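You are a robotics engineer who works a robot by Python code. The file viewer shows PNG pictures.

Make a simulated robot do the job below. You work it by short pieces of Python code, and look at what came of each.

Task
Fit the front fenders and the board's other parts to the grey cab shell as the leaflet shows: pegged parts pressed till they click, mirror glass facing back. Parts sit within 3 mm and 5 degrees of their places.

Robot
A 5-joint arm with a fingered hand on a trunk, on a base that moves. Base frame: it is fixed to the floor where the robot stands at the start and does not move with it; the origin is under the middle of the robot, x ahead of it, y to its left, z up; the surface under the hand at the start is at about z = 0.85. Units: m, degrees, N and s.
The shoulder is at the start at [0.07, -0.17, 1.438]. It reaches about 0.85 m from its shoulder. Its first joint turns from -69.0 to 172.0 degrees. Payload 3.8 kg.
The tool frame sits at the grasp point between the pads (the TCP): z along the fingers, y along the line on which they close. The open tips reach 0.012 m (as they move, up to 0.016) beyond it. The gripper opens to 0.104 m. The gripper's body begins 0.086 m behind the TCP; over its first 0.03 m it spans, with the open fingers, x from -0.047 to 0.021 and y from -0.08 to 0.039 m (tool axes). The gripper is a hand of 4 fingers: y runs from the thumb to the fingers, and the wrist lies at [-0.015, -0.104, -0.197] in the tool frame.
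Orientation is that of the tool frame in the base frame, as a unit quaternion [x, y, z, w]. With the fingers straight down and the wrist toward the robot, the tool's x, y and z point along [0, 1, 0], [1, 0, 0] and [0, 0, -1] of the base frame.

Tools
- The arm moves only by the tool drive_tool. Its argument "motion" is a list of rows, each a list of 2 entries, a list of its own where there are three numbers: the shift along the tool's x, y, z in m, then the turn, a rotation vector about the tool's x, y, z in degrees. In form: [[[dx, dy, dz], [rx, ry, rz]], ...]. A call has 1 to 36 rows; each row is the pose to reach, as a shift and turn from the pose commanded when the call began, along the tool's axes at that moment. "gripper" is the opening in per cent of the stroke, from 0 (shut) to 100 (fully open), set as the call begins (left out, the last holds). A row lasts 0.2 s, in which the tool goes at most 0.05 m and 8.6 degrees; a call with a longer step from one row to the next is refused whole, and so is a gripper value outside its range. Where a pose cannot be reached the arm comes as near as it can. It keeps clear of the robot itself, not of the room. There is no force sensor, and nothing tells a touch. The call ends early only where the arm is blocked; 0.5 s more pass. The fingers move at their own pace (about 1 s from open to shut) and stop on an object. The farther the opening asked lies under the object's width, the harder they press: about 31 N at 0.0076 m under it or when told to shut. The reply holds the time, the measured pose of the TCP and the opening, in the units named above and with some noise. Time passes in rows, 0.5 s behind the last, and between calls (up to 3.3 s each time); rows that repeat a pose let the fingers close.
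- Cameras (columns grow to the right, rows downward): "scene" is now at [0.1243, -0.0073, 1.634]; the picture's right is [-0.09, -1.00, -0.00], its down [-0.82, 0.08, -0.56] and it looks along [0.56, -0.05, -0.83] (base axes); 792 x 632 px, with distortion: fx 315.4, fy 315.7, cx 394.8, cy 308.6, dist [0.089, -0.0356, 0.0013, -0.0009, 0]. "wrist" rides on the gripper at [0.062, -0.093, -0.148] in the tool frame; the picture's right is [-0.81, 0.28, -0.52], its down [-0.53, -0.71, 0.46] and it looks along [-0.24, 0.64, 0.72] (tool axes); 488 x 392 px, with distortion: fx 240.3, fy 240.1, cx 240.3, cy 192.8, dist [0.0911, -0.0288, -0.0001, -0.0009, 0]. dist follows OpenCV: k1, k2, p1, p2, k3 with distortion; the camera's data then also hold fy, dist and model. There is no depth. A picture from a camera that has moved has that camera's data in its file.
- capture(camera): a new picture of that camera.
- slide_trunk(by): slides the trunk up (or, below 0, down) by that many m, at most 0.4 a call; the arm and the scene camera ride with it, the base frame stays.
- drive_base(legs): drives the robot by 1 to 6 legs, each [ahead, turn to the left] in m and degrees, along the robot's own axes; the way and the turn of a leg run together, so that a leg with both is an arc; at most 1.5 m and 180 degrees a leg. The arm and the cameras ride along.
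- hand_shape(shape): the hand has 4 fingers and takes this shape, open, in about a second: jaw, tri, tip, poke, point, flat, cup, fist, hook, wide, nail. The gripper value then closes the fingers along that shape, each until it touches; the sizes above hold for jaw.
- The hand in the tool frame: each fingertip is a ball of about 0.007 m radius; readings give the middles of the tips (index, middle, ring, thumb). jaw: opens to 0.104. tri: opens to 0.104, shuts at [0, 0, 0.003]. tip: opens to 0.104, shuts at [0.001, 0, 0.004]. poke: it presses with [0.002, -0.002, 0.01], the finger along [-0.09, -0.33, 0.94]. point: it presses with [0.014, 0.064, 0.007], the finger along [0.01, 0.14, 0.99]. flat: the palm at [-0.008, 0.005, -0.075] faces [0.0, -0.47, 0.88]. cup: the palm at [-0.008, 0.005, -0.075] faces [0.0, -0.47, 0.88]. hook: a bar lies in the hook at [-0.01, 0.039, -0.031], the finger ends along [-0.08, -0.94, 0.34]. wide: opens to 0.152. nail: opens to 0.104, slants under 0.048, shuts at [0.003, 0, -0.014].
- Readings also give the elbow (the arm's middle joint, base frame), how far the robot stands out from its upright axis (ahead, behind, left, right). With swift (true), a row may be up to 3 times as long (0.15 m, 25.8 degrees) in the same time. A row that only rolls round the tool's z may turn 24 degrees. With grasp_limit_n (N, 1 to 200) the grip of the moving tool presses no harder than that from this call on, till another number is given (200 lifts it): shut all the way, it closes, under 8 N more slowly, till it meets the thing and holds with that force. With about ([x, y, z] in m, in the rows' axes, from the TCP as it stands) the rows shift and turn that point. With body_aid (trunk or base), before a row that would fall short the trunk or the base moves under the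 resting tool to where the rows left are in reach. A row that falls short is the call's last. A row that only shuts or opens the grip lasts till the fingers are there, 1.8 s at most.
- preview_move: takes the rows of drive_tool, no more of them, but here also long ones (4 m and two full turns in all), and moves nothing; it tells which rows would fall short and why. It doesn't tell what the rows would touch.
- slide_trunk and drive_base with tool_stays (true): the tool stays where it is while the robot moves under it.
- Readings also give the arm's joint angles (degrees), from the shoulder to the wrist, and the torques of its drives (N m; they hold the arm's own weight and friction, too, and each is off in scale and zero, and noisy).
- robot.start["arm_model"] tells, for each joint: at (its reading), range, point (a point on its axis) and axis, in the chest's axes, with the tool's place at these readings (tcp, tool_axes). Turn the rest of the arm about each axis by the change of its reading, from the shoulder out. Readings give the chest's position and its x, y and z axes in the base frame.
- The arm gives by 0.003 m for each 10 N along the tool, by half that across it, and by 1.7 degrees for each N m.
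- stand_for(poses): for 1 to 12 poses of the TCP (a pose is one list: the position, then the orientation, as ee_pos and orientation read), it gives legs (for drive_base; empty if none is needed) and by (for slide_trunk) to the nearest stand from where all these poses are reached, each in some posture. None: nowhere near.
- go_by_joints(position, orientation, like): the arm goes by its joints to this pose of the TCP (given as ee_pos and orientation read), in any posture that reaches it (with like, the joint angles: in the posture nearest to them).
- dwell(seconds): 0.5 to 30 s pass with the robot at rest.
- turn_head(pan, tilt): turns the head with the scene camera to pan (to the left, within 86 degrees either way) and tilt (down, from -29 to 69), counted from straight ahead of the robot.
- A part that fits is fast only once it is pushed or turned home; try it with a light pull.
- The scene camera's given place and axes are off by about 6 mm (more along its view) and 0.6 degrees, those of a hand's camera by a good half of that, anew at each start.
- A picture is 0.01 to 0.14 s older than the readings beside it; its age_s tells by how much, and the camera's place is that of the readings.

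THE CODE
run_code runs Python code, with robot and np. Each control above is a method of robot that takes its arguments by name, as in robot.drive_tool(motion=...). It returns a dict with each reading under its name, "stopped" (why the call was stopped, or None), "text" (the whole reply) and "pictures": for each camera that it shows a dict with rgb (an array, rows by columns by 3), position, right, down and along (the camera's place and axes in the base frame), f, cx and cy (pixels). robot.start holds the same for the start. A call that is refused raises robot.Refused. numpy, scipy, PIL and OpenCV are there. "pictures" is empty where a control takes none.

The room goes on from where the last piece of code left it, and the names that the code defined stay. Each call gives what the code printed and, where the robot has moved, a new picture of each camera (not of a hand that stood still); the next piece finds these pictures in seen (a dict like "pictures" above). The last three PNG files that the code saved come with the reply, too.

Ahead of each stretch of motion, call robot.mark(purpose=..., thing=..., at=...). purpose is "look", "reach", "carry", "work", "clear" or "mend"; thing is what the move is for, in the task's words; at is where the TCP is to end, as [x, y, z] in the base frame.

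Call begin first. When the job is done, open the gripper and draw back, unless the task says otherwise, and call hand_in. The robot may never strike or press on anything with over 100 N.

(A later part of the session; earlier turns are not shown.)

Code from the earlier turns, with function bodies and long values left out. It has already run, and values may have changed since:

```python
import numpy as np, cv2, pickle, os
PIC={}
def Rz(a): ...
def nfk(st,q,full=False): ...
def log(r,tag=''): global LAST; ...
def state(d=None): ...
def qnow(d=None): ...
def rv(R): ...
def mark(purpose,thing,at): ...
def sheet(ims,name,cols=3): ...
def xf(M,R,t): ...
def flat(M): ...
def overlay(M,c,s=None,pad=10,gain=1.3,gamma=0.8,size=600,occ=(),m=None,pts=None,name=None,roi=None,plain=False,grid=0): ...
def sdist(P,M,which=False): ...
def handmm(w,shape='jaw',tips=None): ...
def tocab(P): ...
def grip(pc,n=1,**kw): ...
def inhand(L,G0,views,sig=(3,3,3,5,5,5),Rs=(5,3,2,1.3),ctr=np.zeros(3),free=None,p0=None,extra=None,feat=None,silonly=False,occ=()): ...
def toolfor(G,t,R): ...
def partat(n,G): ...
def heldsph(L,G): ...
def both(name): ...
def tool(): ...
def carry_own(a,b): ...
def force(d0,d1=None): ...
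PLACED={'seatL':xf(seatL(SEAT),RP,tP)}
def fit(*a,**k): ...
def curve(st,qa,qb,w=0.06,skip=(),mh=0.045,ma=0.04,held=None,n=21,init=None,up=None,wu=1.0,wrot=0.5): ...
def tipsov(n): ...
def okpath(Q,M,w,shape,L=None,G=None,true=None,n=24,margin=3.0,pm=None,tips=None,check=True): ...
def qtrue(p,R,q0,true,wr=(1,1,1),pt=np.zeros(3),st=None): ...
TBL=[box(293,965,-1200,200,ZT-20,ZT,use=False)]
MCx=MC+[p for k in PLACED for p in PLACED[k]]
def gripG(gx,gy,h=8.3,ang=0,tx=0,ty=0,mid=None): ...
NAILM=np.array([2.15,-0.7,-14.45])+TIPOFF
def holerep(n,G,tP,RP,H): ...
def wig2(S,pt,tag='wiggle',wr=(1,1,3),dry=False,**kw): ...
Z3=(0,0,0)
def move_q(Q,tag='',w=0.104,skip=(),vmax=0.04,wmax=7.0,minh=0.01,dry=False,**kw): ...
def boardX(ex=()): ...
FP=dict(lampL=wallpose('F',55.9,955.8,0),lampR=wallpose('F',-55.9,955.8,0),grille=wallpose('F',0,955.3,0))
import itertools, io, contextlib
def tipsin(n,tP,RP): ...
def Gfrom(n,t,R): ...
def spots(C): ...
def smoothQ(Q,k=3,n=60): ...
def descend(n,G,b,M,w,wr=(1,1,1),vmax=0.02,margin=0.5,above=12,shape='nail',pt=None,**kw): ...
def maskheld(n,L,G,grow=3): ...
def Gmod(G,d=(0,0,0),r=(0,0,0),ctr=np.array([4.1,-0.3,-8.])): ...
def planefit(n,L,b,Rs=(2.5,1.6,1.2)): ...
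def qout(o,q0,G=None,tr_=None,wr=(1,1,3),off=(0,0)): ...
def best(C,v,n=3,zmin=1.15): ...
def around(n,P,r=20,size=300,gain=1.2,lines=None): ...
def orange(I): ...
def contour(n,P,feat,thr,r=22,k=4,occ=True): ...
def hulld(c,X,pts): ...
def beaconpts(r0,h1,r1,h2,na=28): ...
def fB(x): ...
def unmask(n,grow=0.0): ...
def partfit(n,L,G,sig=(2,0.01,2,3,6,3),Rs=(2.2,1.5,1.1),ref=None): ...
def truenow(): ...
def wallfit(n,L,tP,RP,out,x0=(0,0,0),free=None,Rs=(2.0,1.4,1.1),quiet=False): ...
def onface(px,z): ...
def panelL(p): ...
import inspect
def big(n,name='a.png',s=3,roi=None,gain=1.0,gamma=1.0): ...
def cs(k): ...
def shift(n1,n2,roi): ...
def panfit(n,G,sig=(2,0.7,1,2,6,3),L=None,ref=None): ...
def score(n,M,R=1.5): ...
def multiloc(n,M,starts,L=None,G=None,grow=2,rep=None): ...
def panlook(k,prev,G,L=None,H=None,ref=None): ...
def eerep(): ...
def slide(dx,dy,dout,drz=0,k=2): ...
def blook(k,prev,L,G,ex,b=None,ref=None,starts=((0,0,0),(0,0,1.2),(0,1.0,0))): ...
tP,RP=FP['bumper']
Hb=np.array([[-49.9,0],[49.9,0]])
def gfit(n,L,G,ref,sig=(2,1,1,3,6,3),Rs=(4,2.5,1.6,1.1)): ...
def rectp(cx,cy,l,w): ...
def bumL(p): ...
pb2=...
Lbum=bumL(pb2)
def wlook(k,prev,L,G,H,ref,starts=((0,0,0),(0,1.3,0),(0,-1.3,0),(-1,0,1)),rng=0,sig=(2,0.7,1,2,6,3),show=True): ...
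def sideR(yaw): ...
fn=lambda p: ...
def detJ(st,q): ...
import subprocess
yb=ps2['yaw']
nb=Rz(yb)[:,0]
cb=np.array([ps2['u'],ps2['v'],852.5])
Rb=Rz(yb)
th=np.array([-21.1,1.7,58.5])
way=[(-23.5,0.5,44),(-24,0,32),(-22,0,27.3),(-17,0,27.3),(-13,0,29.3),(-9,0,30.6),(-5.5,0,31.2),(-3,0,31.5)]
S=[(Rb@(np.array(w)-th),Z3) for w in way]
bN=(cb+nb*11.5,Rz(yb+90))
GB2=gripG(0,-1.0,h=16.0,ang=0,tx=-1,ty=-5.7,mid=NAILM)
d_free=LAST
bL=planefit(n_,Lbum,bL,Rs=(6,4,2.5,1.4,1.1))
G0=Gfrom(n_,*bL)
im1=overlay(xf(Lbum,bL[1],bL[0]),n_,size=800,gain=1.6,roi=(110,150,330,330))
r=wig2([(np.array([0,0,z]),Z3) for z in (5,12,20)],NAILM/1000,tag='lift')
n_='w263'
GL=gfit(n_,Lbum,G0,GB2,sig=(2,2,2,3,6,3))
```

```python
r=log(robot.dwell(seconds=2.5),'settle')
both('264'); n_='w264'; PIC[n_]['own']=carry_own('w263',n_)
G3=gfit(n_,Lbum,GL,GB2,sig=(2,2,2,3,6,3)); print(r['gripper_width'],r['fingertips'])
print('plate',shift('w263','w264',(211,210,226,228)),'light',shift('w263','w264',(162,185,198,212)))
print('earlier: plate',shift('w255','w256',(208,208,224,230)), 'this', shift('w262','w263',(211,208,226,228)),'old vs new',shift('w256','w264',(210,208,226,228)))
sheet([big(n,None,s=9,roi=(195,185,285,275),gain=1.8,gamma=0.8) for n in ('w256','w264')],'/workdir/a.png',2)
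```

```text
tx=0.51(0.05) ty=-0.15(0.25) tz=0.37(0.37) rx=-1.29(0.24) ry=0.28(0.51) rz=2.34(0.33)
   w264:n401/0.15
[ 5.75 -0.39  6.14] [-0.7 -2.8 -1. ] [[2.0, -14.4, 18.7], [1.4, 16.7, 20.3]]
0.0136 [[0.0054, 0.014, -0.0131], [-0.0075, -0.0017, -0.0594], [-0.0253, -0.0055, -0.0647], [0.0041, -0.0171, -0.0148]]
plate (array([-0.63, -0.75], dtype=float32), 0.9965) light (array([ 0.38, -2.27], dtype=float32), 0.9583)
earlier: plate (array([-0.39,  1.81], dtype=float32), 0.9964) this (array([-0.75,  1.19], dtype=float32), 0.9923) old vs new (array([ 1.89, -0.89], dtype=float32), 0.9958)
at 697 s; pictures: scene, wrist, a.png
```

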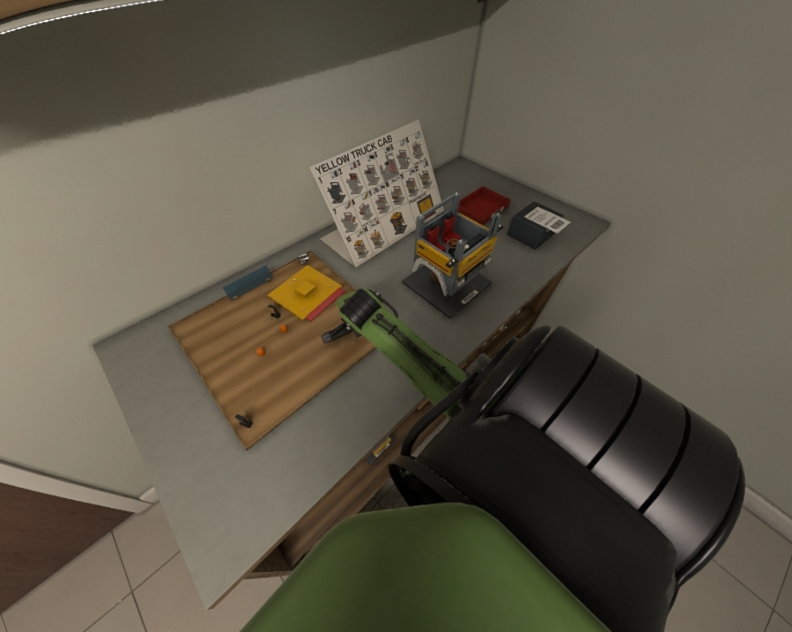

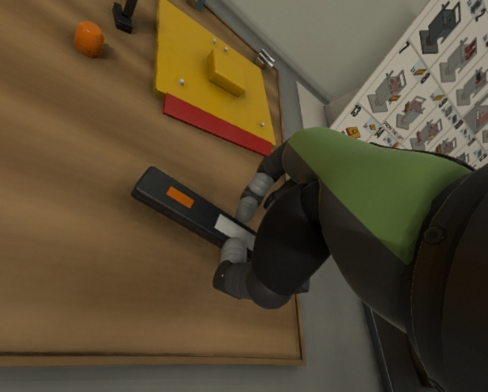

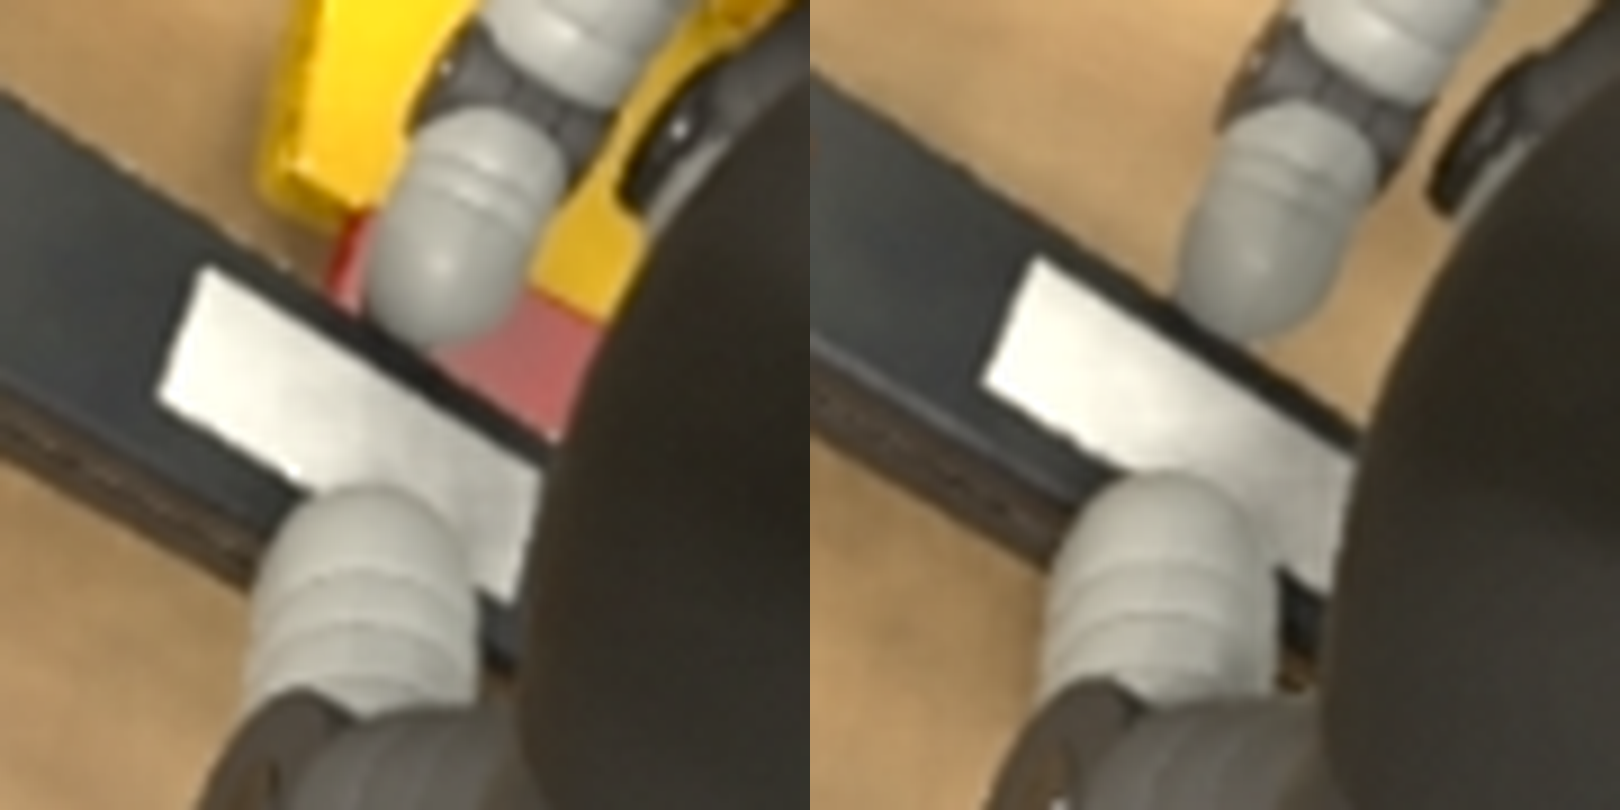

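```python
import re
last=None
for n,c in PIC.items():
    if n[0]!='w': continue
    rd=c['read']
    if rd['shape']=='nail':
        f=np.array(rd['fingertips'])*1000; key=(round(rd['gripper_width']*1000/1.5),)
        if key!=last: print(n,'w %.1f sep %.1f'%(rd['gripper_width']*1000,np.linalg.norm(f[0]-f[3])),f[0].round(1),f[3].round(1),rd.get('tag'))
        last=key
print(subprocess.run("grep -h -A22 '^def room' /workdir/lib*.py | tail -n 24 | cut -c1-240",shell=True,capture_output=True,text=True).stdout)
```

```text
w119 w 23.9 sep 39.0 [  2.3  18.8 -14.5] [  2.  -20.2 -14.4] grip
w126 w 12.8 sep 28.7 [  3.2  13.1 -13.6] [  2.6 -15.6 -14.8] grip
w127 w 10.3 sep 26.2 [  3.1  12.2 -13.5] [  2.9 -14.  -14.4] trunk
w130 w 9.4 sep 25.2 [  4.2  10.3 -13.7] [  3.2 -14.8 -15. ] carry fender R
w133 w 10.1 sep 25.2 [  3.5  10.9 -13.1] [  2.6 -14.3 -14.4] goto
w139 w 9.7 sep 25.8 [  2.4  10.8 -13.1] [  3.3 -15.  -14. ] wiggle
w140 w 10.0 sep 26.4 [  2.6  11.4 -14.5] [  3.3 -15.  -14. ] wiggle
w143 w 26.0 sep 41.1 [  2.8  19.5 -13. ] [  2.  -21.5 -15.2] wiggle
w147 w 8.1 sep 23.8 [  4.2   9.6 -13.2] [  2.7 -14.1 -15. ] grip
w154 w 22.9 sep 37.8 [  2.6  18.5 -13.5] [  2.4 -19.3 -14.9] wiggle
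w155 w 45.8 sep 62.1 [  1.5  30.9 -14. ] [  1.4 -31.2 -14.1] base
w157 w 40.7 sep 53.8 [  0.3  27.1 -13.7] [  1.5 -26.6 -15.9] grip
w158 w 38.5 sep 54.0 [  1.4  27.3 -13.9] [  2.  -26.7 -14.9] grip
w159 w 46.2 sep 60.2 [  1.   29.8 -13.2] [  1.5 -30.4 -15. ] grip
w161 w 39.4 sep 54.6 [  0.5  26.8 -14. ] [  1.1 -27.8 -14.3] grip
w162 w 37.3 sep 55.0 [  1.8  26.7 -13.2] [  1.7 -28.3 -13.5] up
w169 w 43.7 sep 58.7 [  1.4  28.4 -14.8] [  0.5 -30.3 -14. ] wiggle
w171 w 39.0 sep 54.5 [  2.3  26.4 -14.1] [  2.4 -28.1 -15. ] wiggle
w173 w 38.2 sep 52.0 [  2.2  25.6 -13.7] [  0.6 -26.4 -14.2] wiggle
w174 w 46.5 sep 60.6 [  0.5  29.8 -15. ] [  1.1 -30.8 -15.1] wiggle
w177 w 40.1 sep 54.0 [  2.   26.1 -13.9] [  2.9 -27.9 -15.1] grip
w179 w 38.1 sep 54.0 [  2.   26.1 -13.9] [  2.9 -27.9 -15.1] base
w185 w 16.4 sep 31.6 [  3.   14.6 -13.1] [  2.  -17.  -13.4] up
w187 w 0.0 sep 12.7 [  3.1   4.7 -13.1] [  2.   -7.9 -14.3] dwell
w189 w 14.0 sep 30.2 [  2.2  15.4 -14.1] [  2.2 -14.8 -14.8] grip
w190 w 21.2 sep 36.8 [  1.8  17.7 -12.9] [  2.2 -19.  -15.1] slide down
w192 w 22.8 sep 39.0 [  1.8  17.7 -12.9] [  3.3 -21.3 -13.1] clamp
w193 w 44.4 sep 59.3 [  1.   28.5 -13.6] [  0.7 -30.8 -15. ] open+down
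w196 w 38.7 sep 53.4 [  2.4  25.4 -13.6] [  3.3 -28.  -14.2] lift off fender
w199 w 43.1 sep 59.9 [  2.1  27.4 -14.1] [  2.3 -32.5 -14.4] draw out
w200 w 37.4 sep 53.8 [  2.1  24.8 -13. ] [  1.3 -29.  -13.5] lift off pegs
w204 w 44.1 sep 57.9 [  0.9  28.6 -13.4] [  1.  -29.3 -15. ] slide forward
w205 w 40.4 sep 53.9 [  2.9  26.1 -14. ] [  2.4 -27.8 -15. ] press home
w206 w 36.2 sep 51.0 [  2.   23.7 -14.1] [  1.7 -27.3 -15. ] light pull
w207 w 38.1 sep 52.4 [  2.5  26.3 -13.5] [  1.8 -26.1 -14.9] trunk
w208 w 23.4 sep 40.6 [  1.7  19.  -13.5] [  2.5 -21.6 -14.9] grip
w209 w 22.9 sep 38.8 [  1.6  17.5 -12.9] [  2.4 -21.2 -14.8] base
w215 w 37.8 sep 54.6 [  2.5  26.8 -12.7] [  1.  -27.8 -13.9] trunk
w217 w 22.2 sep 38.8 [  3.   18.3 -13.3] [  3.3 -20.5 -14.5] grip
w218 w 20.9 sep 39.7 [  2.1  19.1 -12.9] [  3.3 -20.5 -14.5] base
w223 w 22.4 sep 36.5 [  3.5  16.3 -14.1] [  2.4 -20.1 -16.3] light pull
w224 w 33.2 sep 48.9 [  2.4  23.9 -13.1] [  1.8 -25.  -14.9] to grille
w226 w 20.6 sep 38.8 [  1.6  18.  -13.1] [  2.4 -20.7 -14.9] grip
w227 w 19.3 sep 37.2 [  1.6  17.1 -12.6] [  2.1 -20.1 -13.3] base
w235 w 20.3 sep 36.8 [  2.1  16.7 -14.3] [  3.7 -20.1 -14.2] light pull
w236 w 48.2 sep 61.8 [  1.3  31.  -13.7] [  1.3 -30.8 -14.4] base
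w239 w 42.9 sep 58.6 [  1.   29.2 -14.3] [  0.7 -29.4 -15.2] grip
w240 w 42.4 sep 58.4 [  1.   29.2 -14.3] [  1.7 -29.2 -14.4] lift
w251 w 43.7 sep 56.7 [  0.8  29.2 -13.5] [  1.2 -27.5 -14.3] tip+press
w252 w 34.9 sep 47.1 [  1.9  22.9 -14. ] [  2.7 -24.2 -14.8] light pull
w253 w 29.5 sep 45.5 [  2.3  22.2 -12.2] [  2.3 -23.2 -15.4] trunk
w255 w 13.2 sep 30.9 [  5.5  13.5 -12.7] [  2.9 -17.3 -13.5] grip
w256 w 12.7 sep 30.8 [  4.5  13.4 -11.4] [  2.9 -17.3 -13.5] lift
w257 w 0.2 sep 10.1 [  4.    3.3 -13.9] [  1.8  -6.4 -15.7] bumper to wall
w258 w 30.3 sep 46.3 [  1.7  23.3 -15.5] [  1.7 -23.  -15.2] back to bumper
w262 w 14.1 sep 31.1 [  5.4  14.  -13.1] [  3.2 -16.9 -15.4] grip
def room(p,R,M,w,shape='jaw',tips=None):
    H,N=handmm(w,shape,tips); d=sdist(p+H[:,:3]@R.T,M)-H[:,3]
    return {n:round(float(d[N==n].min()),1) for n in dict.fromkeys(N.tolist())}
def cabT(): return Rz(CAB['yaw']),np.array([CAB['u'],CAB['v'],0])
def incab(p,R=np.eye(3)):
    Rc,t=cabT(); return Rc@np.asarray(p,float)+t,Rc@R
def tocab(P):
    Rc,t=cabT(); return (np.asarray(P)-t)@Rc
at 697 s; pictures: none, as the robot has not moved
```

```python
print(subprocess.run("grep -h -A16 '^def handmm' /workdir/lib*.py | tail -n 18 | cut -c1-260",shell=True,capture_output=True,text=True).stdout)
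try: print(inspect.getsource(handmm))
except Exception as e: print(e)
def ext(M,t,R): F_=(flat(M)[0]-t)@R; return F_.min(0).round(1),F_.max(0).round(1)
print(list(PLACED),list(FP))
for n,k in (('w212','lampL'),('w213','lampL'),('w214','lampL'),('w212','lampR'),('w213','lampR'),('w221','lampR'),('w222','lampR'),('w221','lampL'),('w222','lampL'),('w233','grille'),('w234','grille')):
    if PIC[n].get('own') is None: continue
    T=tipsin(n,*FP[k][:2])[1]
    if abs(T[0][0])<30: print(n,k,T,ext(PLACED[k],*FP[k][:2]),PIC[n]['read'].get('tag'))
hits=[k for k in range(100,532) if '8.6' in cs(k) or 'nail edge' in cs(k)]; print(hits)
```

```text
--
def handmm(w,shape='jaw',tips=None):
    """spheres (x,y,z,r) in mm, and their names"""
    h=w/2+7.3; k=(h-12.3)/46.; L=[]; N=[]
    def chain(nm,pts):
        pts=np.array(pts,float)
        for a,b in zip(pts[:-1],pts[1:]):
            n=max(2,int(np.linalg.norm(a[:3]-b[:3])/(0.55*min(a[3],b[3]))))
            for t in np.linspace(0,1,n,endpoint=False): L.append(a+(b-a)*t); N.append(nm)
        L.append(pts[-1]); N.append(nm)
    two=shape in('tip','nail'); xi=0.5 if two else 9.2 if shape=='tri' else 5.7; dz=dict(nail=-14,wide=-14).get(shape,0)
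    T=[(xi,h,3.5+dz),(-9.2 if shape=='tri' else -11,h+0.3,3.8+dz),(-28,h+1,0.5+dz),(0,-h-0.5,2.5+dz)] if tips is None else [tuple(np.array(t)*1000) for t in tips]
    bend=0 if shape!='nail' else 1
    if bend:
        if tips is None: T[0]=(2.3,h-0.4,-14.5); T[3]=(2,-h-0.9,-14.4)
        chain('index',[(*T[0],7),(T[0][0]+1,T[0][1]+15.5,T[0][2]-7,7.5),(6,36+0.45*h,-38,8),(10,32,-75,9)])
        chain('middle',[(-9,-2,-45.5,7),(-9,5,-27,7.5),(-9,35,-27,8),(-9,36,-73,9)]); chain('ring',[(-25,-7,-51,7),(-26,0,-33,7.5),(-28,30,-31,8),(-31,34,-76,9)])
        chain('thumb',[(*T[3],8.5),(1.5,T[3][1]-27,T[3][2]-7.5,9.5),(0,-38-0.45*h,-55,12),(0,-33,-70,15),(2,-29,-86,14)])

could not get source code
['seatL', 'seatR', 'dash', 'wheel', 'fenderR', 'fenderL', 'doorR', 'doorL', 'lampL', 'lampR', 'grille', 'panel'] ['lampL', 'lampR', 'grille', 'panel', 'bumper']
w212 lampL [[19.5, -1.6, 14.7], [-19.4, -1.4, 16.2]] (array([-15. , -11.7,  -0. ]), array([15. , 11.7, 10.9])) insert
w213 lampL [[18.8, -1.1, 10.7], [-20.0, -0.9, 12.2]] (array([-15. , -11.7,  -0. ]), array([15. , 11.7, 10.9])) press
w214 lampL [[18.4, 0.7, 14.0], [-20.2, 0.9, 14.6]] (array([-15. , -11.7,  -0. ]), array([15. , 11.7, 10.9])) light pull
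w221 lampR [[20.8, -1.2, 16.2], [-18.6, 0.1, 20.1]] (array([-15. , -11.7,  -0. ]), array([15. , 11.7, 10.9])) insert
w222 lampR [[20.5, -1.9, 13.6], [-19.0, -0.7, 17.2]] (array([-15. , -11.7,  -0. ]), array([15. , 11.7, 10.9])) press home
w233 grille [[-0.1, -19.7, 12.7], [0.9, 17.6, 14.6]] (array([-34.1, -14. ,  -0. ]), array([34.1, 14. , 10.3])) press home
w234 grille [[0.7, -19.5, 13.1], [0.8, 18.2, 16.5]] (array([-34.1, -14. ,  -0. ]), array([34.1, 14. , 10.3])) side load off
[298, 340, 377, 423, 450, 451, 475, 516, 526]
at 697 s; pictures: none, as the robot has not moved
```

```python
def tipd(n,M):
    T=tipsov(n)[[0,3]]; return sdist(T,M).round(1)
for n,k in [('w%d'%i,'doorR') for i in range(167,174)]+[('w%d'%i,'doorL') for i in range(201,207)]+[('w%d'%i,'fenderR') for i in range(137,143)]+[('w%d'%i,'fenderL') for i in range(151,154)]+[('w213','lampL'),('w214','lampL'),('w222','lampR'),('w233','grille'),('w251','panel')]:
    if n not in PIC or PIC[n].get('own') is None: continue
    T=tocab(tipsov(n)[[0,3]]); print(n,k,PIC[n]['read'].get('tag'),'w %.1f'%(PIC[n]['read']['gripper_width']*1000),'dist',tipd(n,PLACED[k]),T.round(1).tolist())
for k in ('doorR','fenderR'): F_=tocab(flat(PLACED[k])[0]); print(k,F_.min(0).round(1),F_.max(0).round(1))
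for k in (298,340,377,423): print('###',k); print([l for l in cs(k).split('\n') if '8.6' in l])
```

```text
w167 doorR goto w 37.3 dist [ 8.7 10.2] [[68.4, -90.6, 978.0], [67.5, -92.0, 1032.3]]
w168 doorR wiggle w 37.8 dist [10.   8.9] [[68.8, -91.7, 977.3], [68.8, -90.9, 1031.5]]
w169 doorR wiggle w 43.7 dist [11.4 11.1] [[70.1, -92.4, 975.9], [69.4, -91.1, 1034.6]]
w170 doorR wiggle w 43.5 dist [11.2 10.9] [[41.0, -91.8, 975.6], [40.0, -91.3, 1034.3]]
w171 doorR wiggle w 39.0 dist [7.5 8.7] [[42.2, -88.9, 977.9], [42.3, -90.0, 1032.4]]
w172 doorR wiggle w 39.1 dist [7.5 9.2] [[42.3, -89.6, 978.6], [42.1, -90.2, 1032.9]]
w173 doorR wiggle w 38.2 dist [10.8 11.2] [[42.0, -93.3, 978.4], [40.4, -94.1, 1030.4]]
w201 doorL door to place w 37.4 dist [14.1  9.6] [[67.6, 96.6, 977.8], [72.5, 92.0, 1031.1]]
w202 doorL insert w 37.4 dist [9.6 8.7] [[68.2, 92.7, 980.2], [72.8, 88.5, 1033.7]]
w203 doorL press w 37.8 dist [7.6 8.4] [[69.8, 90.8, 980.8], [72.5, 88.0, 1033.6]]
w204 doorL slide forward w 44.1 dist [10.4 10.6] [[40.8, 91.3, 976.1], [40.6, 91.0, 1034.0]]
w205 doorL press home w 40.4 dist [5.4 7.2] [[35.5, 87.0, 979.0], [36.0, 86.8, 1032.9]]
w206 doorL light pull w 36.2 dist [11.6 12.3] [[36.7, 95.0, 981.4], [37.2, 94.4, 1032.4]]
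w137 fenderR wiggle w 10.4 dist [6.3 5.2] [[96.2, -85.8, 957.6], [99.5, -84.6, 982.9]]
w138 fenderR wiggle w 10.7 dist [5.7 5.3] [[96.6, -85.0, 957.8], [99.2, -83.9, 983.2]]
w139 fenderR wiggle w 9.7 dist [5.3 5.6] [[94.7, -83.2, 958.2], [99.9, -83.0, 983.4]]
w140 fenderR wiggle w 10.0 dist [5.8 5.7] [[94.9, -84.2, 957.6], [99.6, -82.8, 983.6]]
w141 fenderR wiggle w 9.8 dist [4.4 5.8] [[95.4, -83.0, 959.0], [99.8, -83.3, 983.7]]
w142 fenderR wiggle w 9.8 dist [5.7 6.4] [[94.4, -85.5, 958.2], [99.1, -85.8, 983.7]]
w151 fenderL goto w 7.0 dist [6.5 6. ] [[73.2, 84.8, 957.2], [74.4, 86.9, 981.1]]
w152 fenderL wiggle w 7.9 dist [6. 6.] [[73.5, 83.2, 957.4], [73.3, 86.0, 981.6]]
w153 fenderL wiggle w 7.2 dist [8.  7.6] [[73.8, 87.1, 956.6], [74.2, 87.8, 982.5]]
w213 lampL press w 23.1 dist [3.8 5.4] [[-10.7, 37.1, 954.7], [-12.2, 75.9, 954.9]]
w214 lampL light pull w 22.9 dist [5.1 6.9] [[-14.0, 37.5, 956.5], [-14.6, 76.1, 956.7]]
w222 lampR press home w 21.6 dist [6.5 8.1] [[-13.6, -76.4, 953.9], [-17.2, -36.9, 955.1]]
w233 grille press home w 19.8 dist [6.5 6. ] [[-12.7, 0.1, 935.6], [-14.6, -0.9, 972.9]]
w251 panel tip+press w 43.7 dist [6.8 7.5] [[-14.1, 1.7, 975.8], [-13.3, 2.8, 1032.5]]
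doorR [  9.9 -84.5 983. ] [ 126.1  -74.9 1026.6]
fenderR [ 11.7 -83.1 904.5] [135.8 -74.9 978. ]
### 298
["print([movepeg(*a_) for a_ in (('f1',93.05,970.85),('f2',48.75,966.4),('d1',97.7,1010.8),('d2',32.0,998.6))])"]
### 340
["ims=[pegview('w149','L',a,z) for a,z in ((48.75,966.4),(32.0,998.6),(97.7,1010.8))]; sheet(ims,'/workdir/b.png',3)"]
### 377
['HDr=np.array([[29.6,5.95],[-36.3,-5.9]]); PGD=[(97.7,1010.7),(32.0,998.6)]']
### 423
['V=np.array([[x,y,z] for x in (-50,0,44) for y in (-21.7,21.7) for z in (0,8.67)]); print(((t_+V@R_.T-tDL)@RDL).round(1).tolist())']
at 697 s; pictures: none, as the robot has not moved
```

```python
n_='w264'; multiloc(n_,boardX(),[(0,0,0)]); t_,R_=partat(n_,G3); print(t_,rv(R_@Rz(yb+90).T))
dz=t_[2]-852.5+0.3
mark('mend','bumper',tool()[0]-[0,0,(dz+5.3)/1000])
r=wig2([(np.array([0,0,-dz*0.55]),Z3),(np.array([0,0,-dz*0.85]),Z3),(np.array([0,0,-dz]),Z3)],NAILM/1000,tag='set down'); print(force(d_free))
r=grip(23,1,grasp_limit_n=200)
r=wig2([(np.array([0,0,-5.3]),Z3)],NAILM/1000,tag='deeper'); print(force(d_free))
both('265'); n_='w265'; PIC[n_]['own']=carry_own('w264',n_); unmask(n_); multiloc(n_,boardX(),[(0,0,0)]); bL=planefit(n_,Lbum,bL,Rs=(6,4,2.5,1.4,1.1)); G0=Gfrom(n_,*bL); print(G0[0].round(1),rv(G0[1]@GB2[1].T).round(1))
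overlay(xf(Lbum,bL[1],bL[0]),n_,size=800,gain=1.6,roi=(110,150,330,330),name='/workdir/a.png')
```

```text
w264 (0, 0, 0) score 527 n 851 mad 0.25 true-fk [-0.5 -0.6 -2.7] [ 0.03 -0.05 -0.01]
[ 545.3451 -284.0983  869.0298] [-3.8401  0.2883  0.9239]
planned turn [0.59 0.07 0.03] shift [ -0.   -0.  -16.8]
set down went [  0.6   1.  -16.3] [ 0.71 -0.39  0.12] w 0.0136 None
[-0.5  0.2  0.5]
grip None 0.0246 [[0.0031, 0.0191, -0.0139], [-0.0074, -0.0041, -0.0487], [-0.025, -0.0074, -0.0562], [0.0035, -0.0198, -0.0155]]
planned turn [0.18 0.02 0.01] shift [-0.  -0.  -5.3]
deeper went [ 0.1 -0.8 -5. ] [0.04 0.03 0.09] w 0.024 None
[-0.1  0.2  0.2]
w265 (0, 0, 0) score 461 n 726 mad 0.24 true-fk [-1.3 -0.8 -3.4] [-0.02  0.02  0.02]
u=-0.49(0.05) v=-0.14(0.07) yaw=-3.94(0.07)
   w265:n333/0.30
[ 544.1 -282.1  852.5] [[-0.6, -21.7, 14.7], [-0.2, 18.0, 14.7]]
[ 6.4 -2.   0.1] [0.5 0.2 1.5]
at 700 s; pictures: scene, wrist, a.png
```

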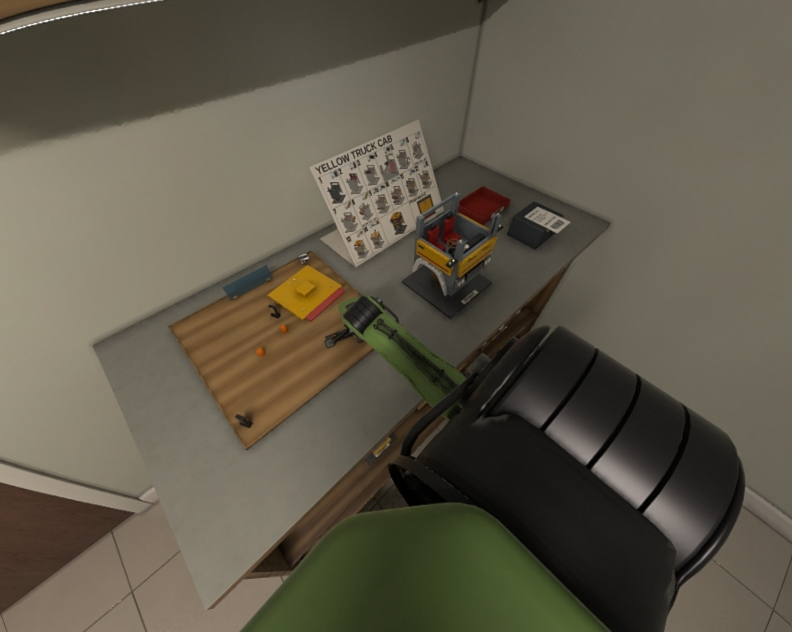

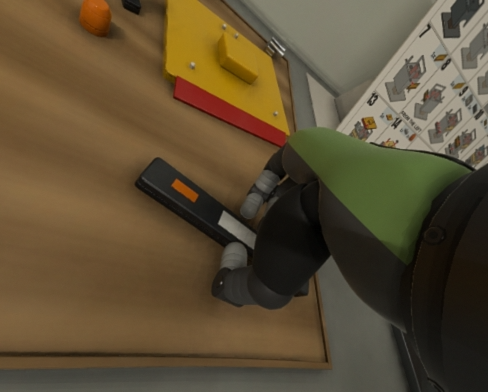

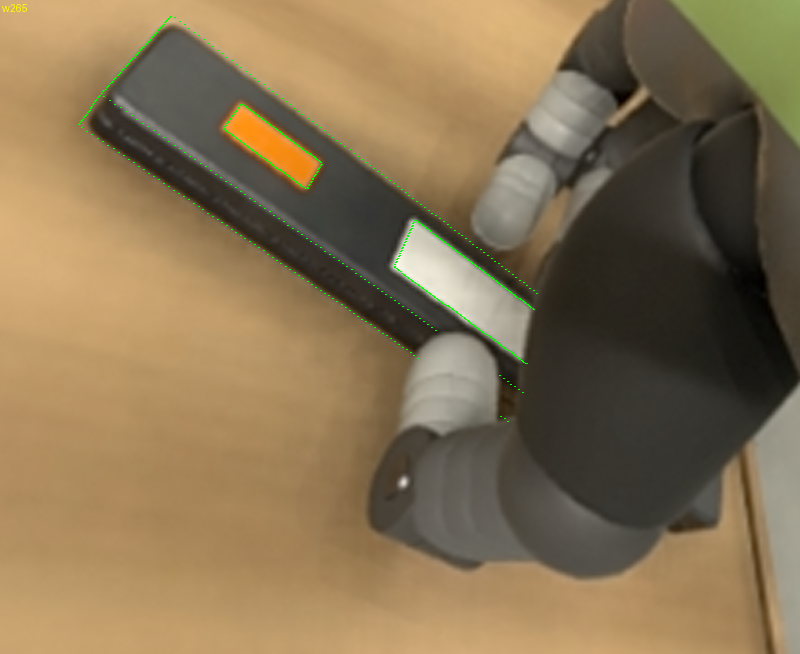

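```python
r=grip(0,1,grasp_limit_n=5); r=grip(0,1,grasp_limit_n=15); print(force(d_free))
both('266'); n_='w266'; PIC[n_]['own']=carry_own('w265',n_); unmask(n_); multiloc(n_,boardX(),[(0,0,0)]); bL=planefit(n_,Lbum,bL,Rs=(6,4,2.5,1.4,1.1)); G0=Gfrom(n_,*bL); print(G0[0].round(1),rv(G0[1]@GB2[1].T).round(1))
im1=overlay(xf(Lbum,bL[1],bL[0]),n_,size=800,gain=1.6,roi=(110,150,330,330))
assert r['gripper_width']>0.012
mark('carry','bumper',toolfor(G0,tP,RP)[0])
r=wig2([(np.array([0,0,z]),Z3) for z in (5,13,24)],NAILM/1000,tag='lift'); print(LAST['fingertips'])
both('267'); n_='w267'; PIC[n_]['own']=carry_own('w266',n_); unmask(n_); multiloc(n_,boardX(),[(0,0,0)])
GL=gfit(n_,Lbum,G0,GB2,sig=(2,2,2,3,6,3))
sheet([im1,overlay(xf(Lbum,*partat(n_,GL)[::-1]),n_,size=800,gain=1.6,roi=(110,150,330,330))],'/workdir/a.png',2)
```

```text
grip None 0.0158 [[0.0032, 0.0147, -0.0136], [-0.0089, -0.0035, -0.0522], [-0.0243, -0.0068, -0.0602], [0.003, -0.0172, -0.0149]]
grip None 0.0152 [[0.0032, 0.0147, -0.0136], [-0.008, -0.0035, -0.0576], [-0.0251, -0.0045, -0.0651], [0.003, -0.0172, -0.0149]]
[-1.7  0.3  0.3]
w266 (0, 0, 0) score 462 n 708 mad 0.22 true-fk [-1.4 -0.6 -2.9] [-0.    0.05  0.03]
u=0.53(0.05) v=0.07(0.06) yaw=-0.08(0.07)
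   w266:n318/0.27
[ 544.7 -282.1  852.5] [[0.4, -15.4, 14.7], [-0.6, 16.5, 15.2]]
[ 6.4 -1.   1.1] [0.5 0.2 1.6]
planned turn [-0.83 -0.1  -0.04] shift [ 0.  0. 24.]
lift went [-1.2 -0.3 21. ] [-0.7   0.43 -0.28] w 0.0153 None
[[0.0032, 0.0147, -0.0136], [-0.008, -0.0015, -0.0578], [-0.0247, -0.0044, -0.0645], [0.003, -0.0172, -0.0149]]
w267 (0, 0, 0) score 525 n 854 mad 0.25 true-fk [-0.6 -0.5 -2.2] [ 0.03 -0.01  0.09]
tx=0.23(0.05) ty=1.10(0.26) tz=1.68(0.37) rx=0.07(0.23) ry=-1.75(0.48) rz=0.47(0.34)
   w267:n410/0.13
[6.35 0.11 2.86] [ 0.6 -1.6  2. ] [[0.2, -14.3, 16.4], [-1.1, 17.6, 16.9]]
at 703 s; pictures: scene, wrist, a.png
```

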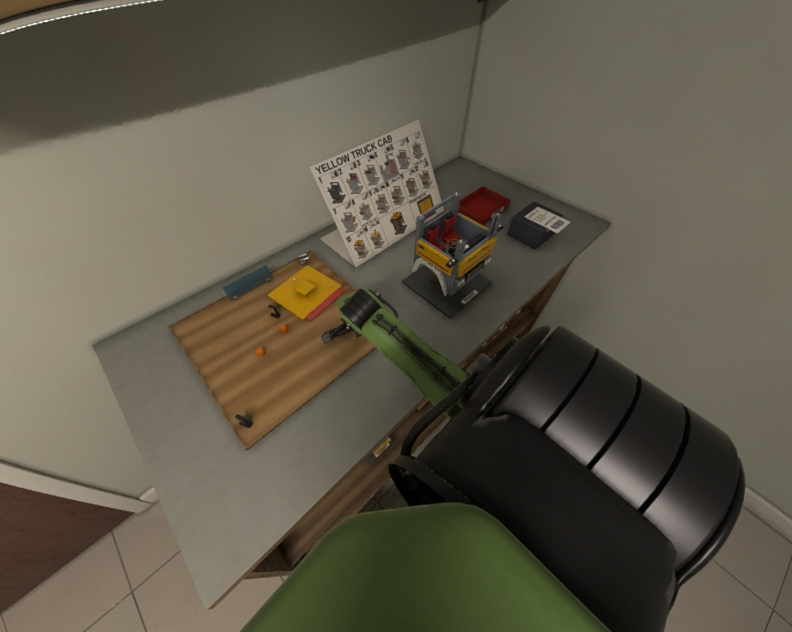

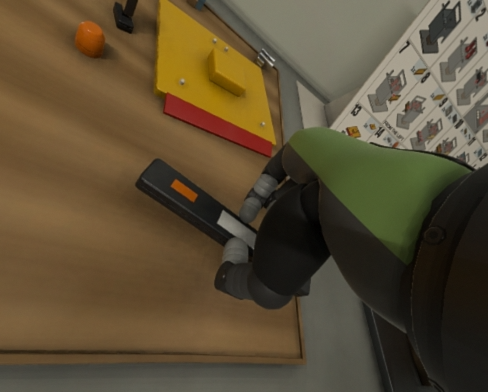

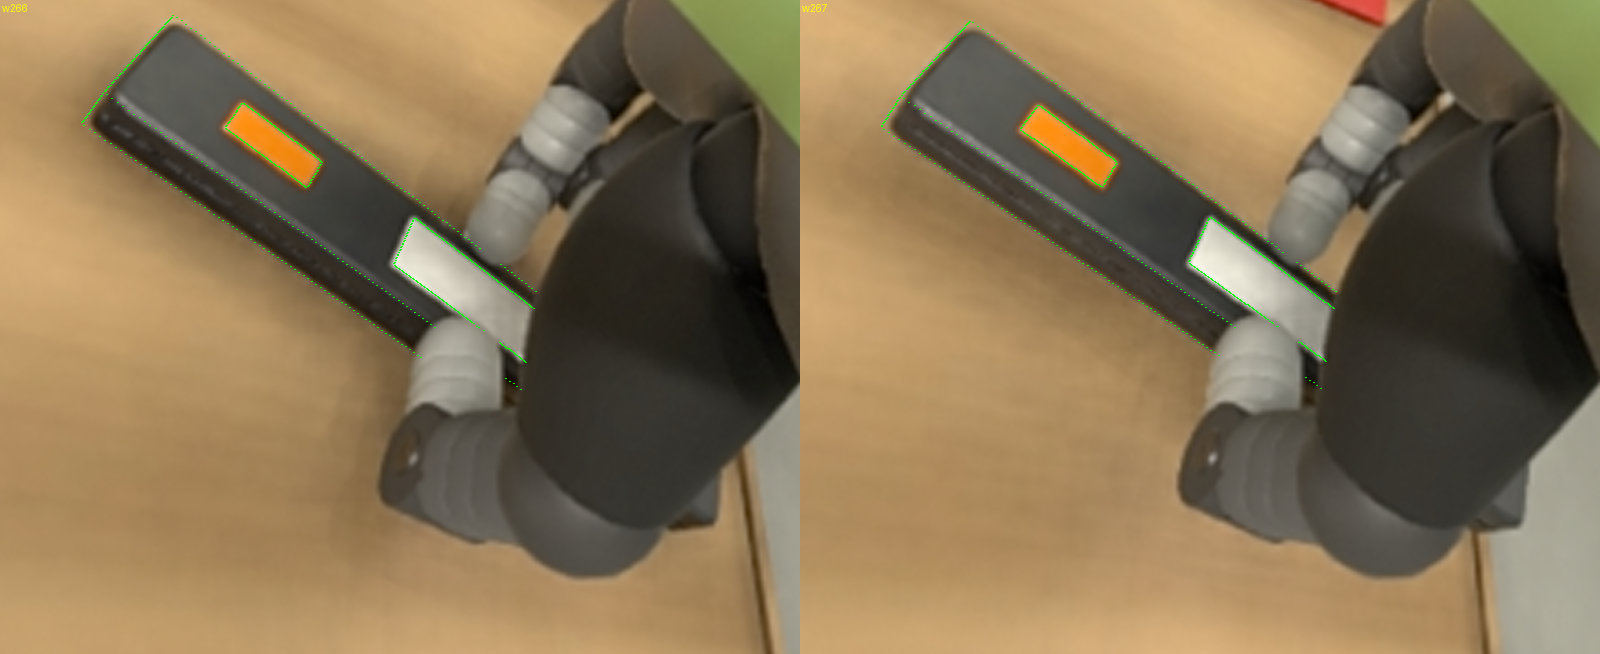

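```python
print(shift('w266','w267',(162,175,200,205)),shift('w266','w267',(214,205,228,226)))
GL=gfit(n_,Lbum,G0,GB2,sig=(2,0.01,0.01,2,6,3))
st=state(); p0,R0=tool(); tr=(p0+np.array([-0.0018,0.004,-0.003]),R0)
qT=np.array([-37,66,63,30,-117.]); qa=qout(55,qT); print(qa,qtrue.err); qb=qout(22,qa); print(qb,qtrue.err); q_=qout(4,qb); print(q_,qtrue.err)
Qc=curve(st,qnow(),qa,w=0.016,mh=0.035,held=heldsph(Lbum,GL),skip=('parts',))
Q=smoothQ(Qc+[qb],1.2); P=np.array([nfk(st,q)[0] for q in Q]); print(np.c_[(P[::5]*1000).round(0),np.array([nfk(st,q)[1][:,2] for q in Q[::5]]).round(2)])
okpath(Q,TBL+boardX(),16,'nail',Lbum,GL,true=tr,margin=8,check=False,n=60)
okpath(Q,MCx,16,'nail',Lbum,GL,true=tr,margin=8,check=False,n=60)
move_q(Q,'bumper to wall',w=0.016,skip=('cab','parts'),wmax=6.5,dry=True)
```

```text
(array([-0.95,  0.49], dtype=float32), 0.9869) (array([-0.77,  0.13], dtype=float32), 0.9958)
tx=0.18(0.05) ty=-0.00(0.01) tz=0.00(0.01) rx=0.39(0.23) ry=-3.58(0.27) rz=1.65(0.19)
   w267:n407/0.22
[ 6.03 -1.    1.24] [ 0.9 -3.4  3.2] [[0.4, -15.4, 14.8], [-1.6, 16.5, 15.2]]
[ -41.1642   65.0048   59.2455   36.3858 -122.3569] [ 0.5676 -9.0155  0.5186]
[ -39.0996   65.4779   65.8149   23.5008 -117.9595] [-0.5707 -2.1996  0.1325]
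[ -35.4481   63.3242   67.4668   17.8612 -117.8822] [ 1.1197  2.1266 -0.1339]
[[ 545.   -292.    884.      0.03   -0.15   -0.99]
 [ 549.   -305.    920.      0.27   -0.29   -0.92]
 [ 545.   -316.    950.      0.49   -0.38   -0.78]
 [ 533.   -328.    967.      0.67   -0.41   -0.62]
 [ 513.   -340.    972.      0.81   -0.34   -0.47]
 [ 486.   -354.    970.      0.91   -0.21   -0.35]
 [ 451.   -374.    967.      0.97   -0.05   -0.26]
 [ 412.   -400.    964.      0.98    0.11   -0.18]
 [ 375.   -435.    960.      0.97    0.21   -0.09]
 [ 355.   -482.    949.      0.97    0.23   -0.01]
 [ 357.   -534.    935.      0.98    0.22    0.01]
 [ 368.   -586.    924.      0.98    0.18   -0.02]]
room {'index': (22.5, 0.97), 'part': (15.0, 0.0)} qm 17.7
room {'thumb': (18.8, 1.0), 'part': (13.9, 1.0)} qm 17.7
[27, 9] rows {'hand': 0.018, 'at': 0.0, 'arm': 0.07, 'self': 0.084, 'qm': 17.7} every row is in reach
at 703 s; pictures: scene, wrist
```

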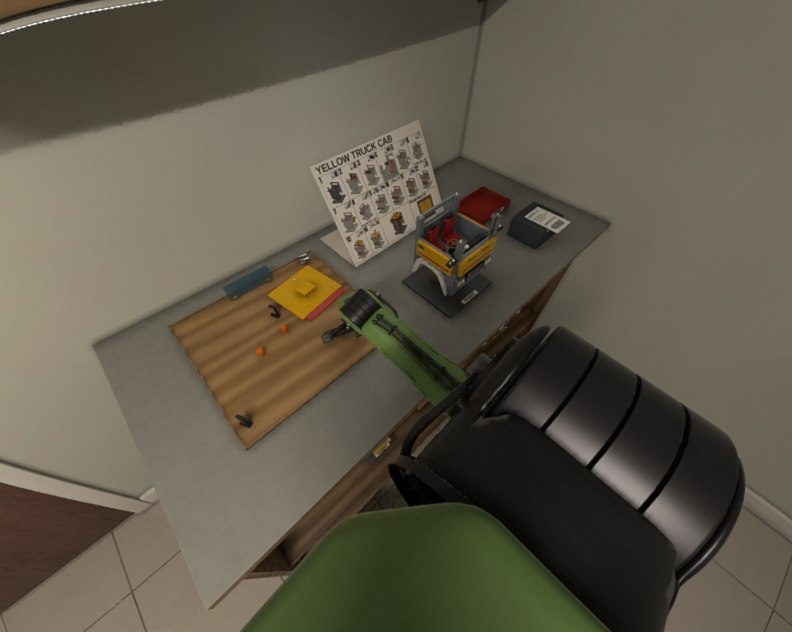

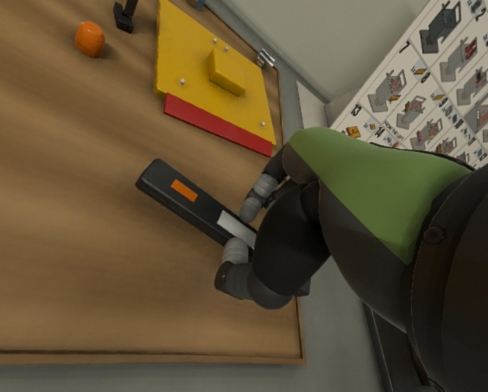

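```python
unmask('w266',-1)
pb3=fit(lambda p:xf(bumL(p),bL[1],bL[0]),pb2,dict(L=2,W=1,t=1,pl=1,pw=1,dz=0.5,ox=1,ol=1,ow=1),['w266'],Rs=(2,1.4,1.1))
Lbum=bumL(pb3)
GLf=gfit('w266',Lbum,G0,GB2,sig=(2,2,2,2,6,3)); GLf=gfit('w267',Lbum,G0,GB2,sig=(2,2,2,2,6,3)); GL=gfit('w267',Lbum,G0,GB2,sig=(2,0.01,0.01,2,6,3))
r=move_q(Q,'bumper to wall',w=0.016,skip=('cab','parts'),wmax=6.5); assert not r['stopped']; print(r['gripper_width'])
n_,Gc=wlook('268','w257',Lbum,GL,Hb,GB2,sig=(2,0.5,0.5,2,6,3))
```

```text
L=149.79(0.14) W=21.59(0.06) t=11.20(0.05) pl=36.25(0.26) pw=11.86(0.13) dz=1.20(0.08) ox=48.07(0.12) ol=17.66(0.23) ow=6.88(0.14)
   w266:n317/0.12
tx=0.05(0.06) ty=0.28(0.24) tz=0.35(0.32) rx=0.00(0.23) ry=0.56(0.46) rz=-0.45(0.33)
   w266:n410/0.11
[ 6.53 -0.73  1.44] [0.5 0.7 1.1] [[0.3, -15.2, 15.0], [-0.4, 16.8, 15.5]]
tx=0.13(0.05) ty=0.34(0.25) tz=0.56(0.36) rx=-0.05(0.23) ry=-1.46(0.48) rz=0.28(0.33)
   w267:n408/0.12
[ 6.3  -0.63  1.73] [ 0.4 -1.3  1.9] [[0.3, -15.1, 15.2], [-0.9, 16.8, 15.8]]
tx=0.11(0.05) ty=-0.00(0.01) tz=0.00(0.01) rx=0.05(0.22) ry=-2.07(0.26) rz=0.64(0.18)
   w267:n407/0.14
[ 6.19 -0.98  1.19] [ 0.5 -1.9  2.2] [[0.3, -15.4, 14.7], [-1.1, 16.5, 15.3]]
[27, 9] rows {'hand': 0.018, 'at': 0.0, 'arm': 0.07, 'self': 0.084, 'qm': 17.7} every row is in reach
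t 711.2 stop None | st [0.0242 0.019  2.2157 1.3656] q [ -38.5   65.    65.3   23.8 -118.5] 
  tcp [ 0.3984 -0.5925  0.9234] y [-0.0304 -0.0597 -0.9978] z [ 0.9974  0.063  -0.0342] w 0.0148 nail
0.0148
tx=-0.12(0.12) ty=-0.14(0.16) tz=0.71(0.22) rx=5.03(0.49) ry=-5.26(0.33) rz=6.27(0.22)
   w268:n261/0.72
[ 5.33 -1.74  1.97] [ 5.6 -7.2  8.4] [[1.6, -14.7, 16.8], [-3.2, 16.8, 13.7]]
w268 (0, 0, 0) score 1061 n 2318 mad 0.56 true-fk [-3.3  4.8 -2.6] [ 0.02 -0.24 -0.31]
w268 (0, 1.3, 0) score 1031 n 2323 mad 0.56 true-fk [-3.   5.2 -2.7] [-0.04 -0.14 -0.44]
w268 (0, -1.3, 0) score 894 n 1992 mad 0.49 true-fk [-3.8  2.4 -2.6] [ 0.19 -0.06  0.51]
w268 (-1, 0, 1) score 1063 n 2312 mad 0.55 true-fk [-3.3  4.8 -2.6] [ 0.02 -0.24 -0.3 ]
w268 holes off their pegs (x,y,out): [[0.2, 6.5, 27.2], [-0.8, -3.1, 17.2]] deg [ 4.2  5.6 -5.7]
tool [-5.4 -0.3 24.6]
at 711 s; pictures: scene, wrist, a.png
```

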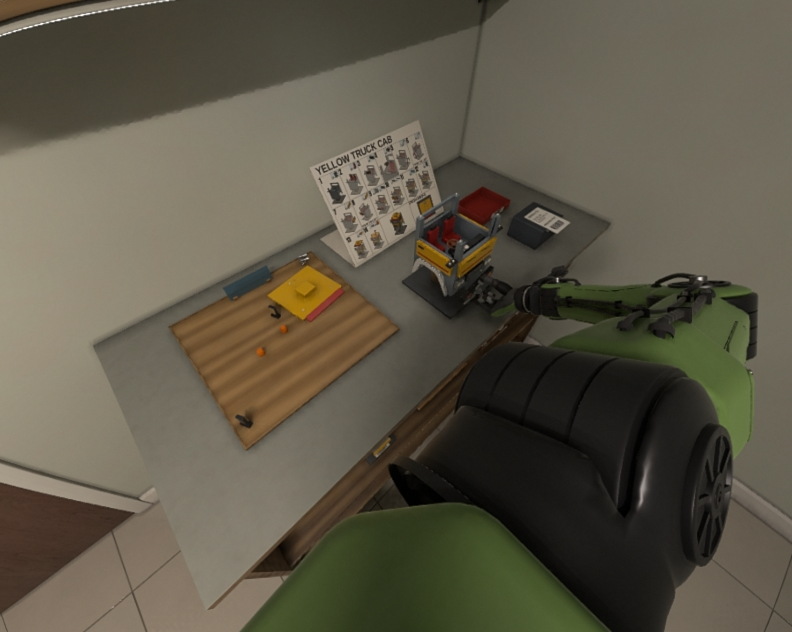

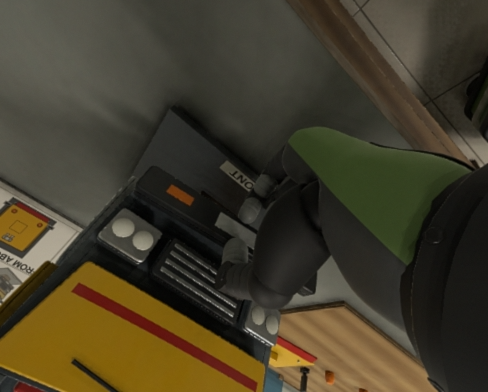

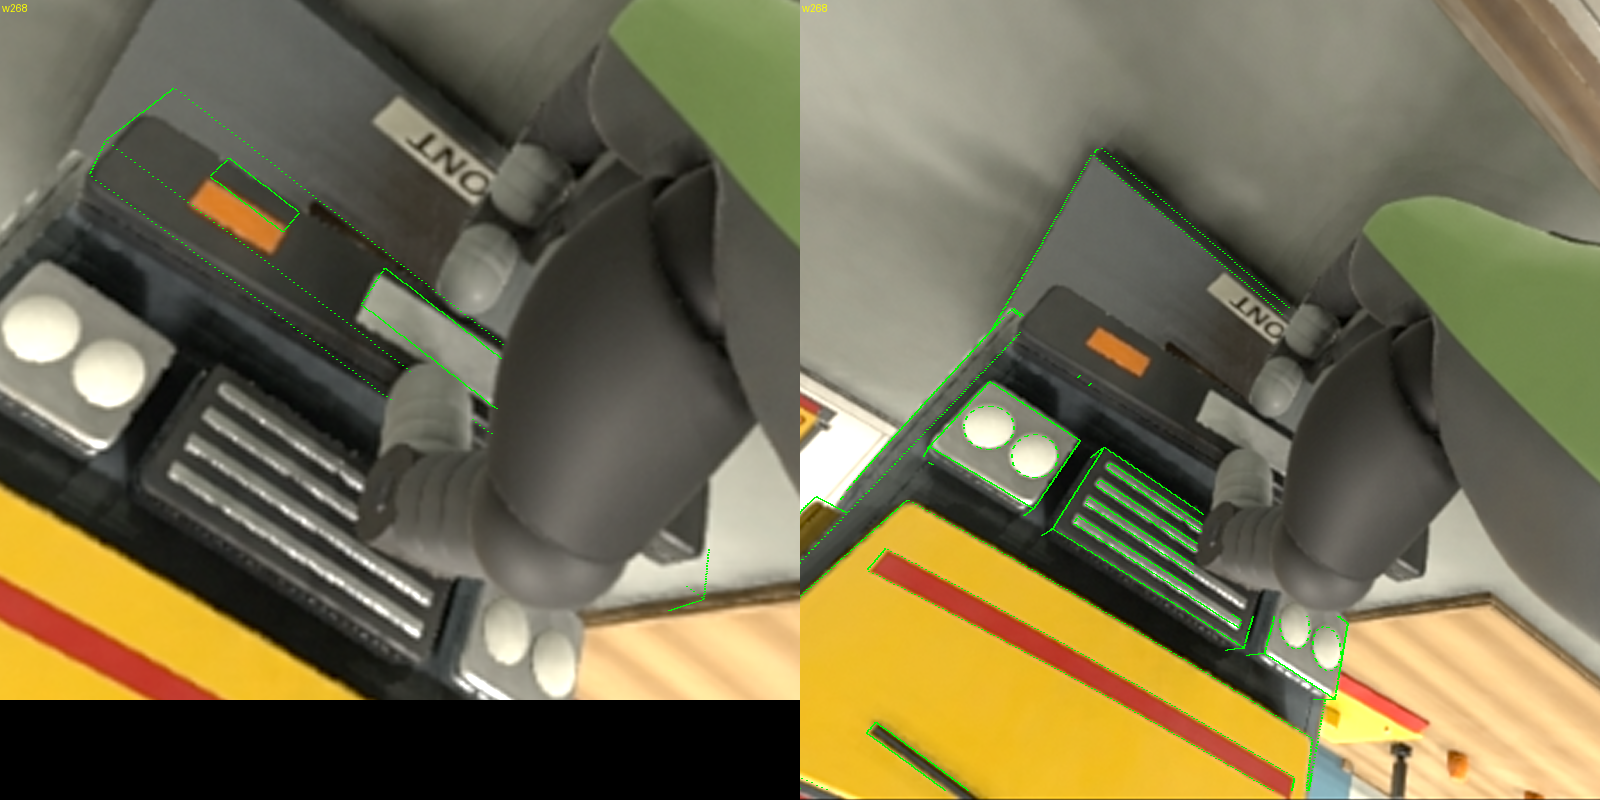

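```python
def gmulti(n,L,G,ref,rys=(-15,-10,-5,0,5),rzs=(-4,0),sig=(2,0.7,0.7,2,6,3),dz=0.):
    unmask(n,-1); res=[]
    for ry in rys:
        for rz in rzs:
            G_=Gmod(G,(0,0,dz),(0,ry,rz))
            with contextlib.redirect_stdout(io.StringIO()): G3=inhand(L,G_,[n],sig=sig,Rs=(3,2,1.4,1.1),ctr=np.array([4.1,-0.3,-8.]))
            s=score(n,xf(L,*partat(n,G3)[::-1])); res.append((s,G3))
    res.sort(key=lambda x:-x[0][0])
    for s,G3 in res[:4]: print('score %.0f n %d mad %.2f'%s,G3[0].round(2),rv(G3[1]@ref[1].T).round(1))
    return res[0][1]
import contextlib,io
Gc=gmulti(n_,Lbum,GL,GB2)
multiloc(n_,MCx,[(0,0,0),(0,1.3,0),(0,-1.3,0),(1.3,0,0),(1.3,1,-1),(1.3,-1,0)],Lbum,Gc); holerep(n_,Gc,tP,RP,Hb); print(tipsin(n_,*partat(n_,Gc))[1])
maskheld(n_,Lbum,Gc,grow=1); im2=overlay(MCx,n_,size=900,gain=1.9,roi=(20,80,332,392)); unmask(n_,-1)
sheet([overlay(xf(Lbum,*partat(n_,Gc)[::-1]),n_,size=900,gain=2.2,pad=20),im2],'/workdir/a.png',2)
```

```text
score 261 n 413 mad 0.18 [ 5.06 -0.97  2.27] [-1.8 -7.9  2.2]
score 260 n 412 mad 0.17 [ 5.05 -0.99  2.26] [-1.7 -7.8  2.2]
score 260 n 412 mad 0.17 [ 5.06 -0.97  2.28] [-1.7 -7.8  2.2]
score 260 n 410 mad 0.18 [ 5.06 -0.97  2.28] [-1.7 -7.8  2.2]
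w268 (0, 0, 0) score 993 n 2250 mad 0.53 true-fk [-4.   4.9 -2.5] [ 0.16 -0.14  0.43]
w268 (0, 1.3, 0) score 877 n 2012 mad 0.53 true-fk [-3.5  8.  -2.6] [ 0.07 -0.13  0.01]
w268 (0, -1.3, 0) score 1058 n 2302 mad 0.55 true-fk [-3.3  4.8 -2.6] [ 0.03 -0.26 -0.33]
w268 (1.3, 0, 0) score 1036 n 2290 mad 0.53 true-fk [-3.   5.2 -2.7] [-0.04  0.01 -0.3 ]
w268 (1.3, 1, -1) score 501 n 1880 mad 0.91 true-fk [-1.7  7.9 -3.4] [0.81 0.11 0.07]
w268 (1.3, -1, 0) score 1037 n 2321 mad 0.56 true-fk [-3.1  5.  -2.7] [ 0.01 -0.31 -0.46]
w268 holes off their pegs (x,y,out): [[-0.3, 0.0, 27.2], [-0.9, 1.7, 16.6]] deg [-2.6  6.1  1.1]
[[-0.1, -16.0, 15.1], [-1.3, 16.0, 16.0]]
at 711 s; pictures: a.png
```

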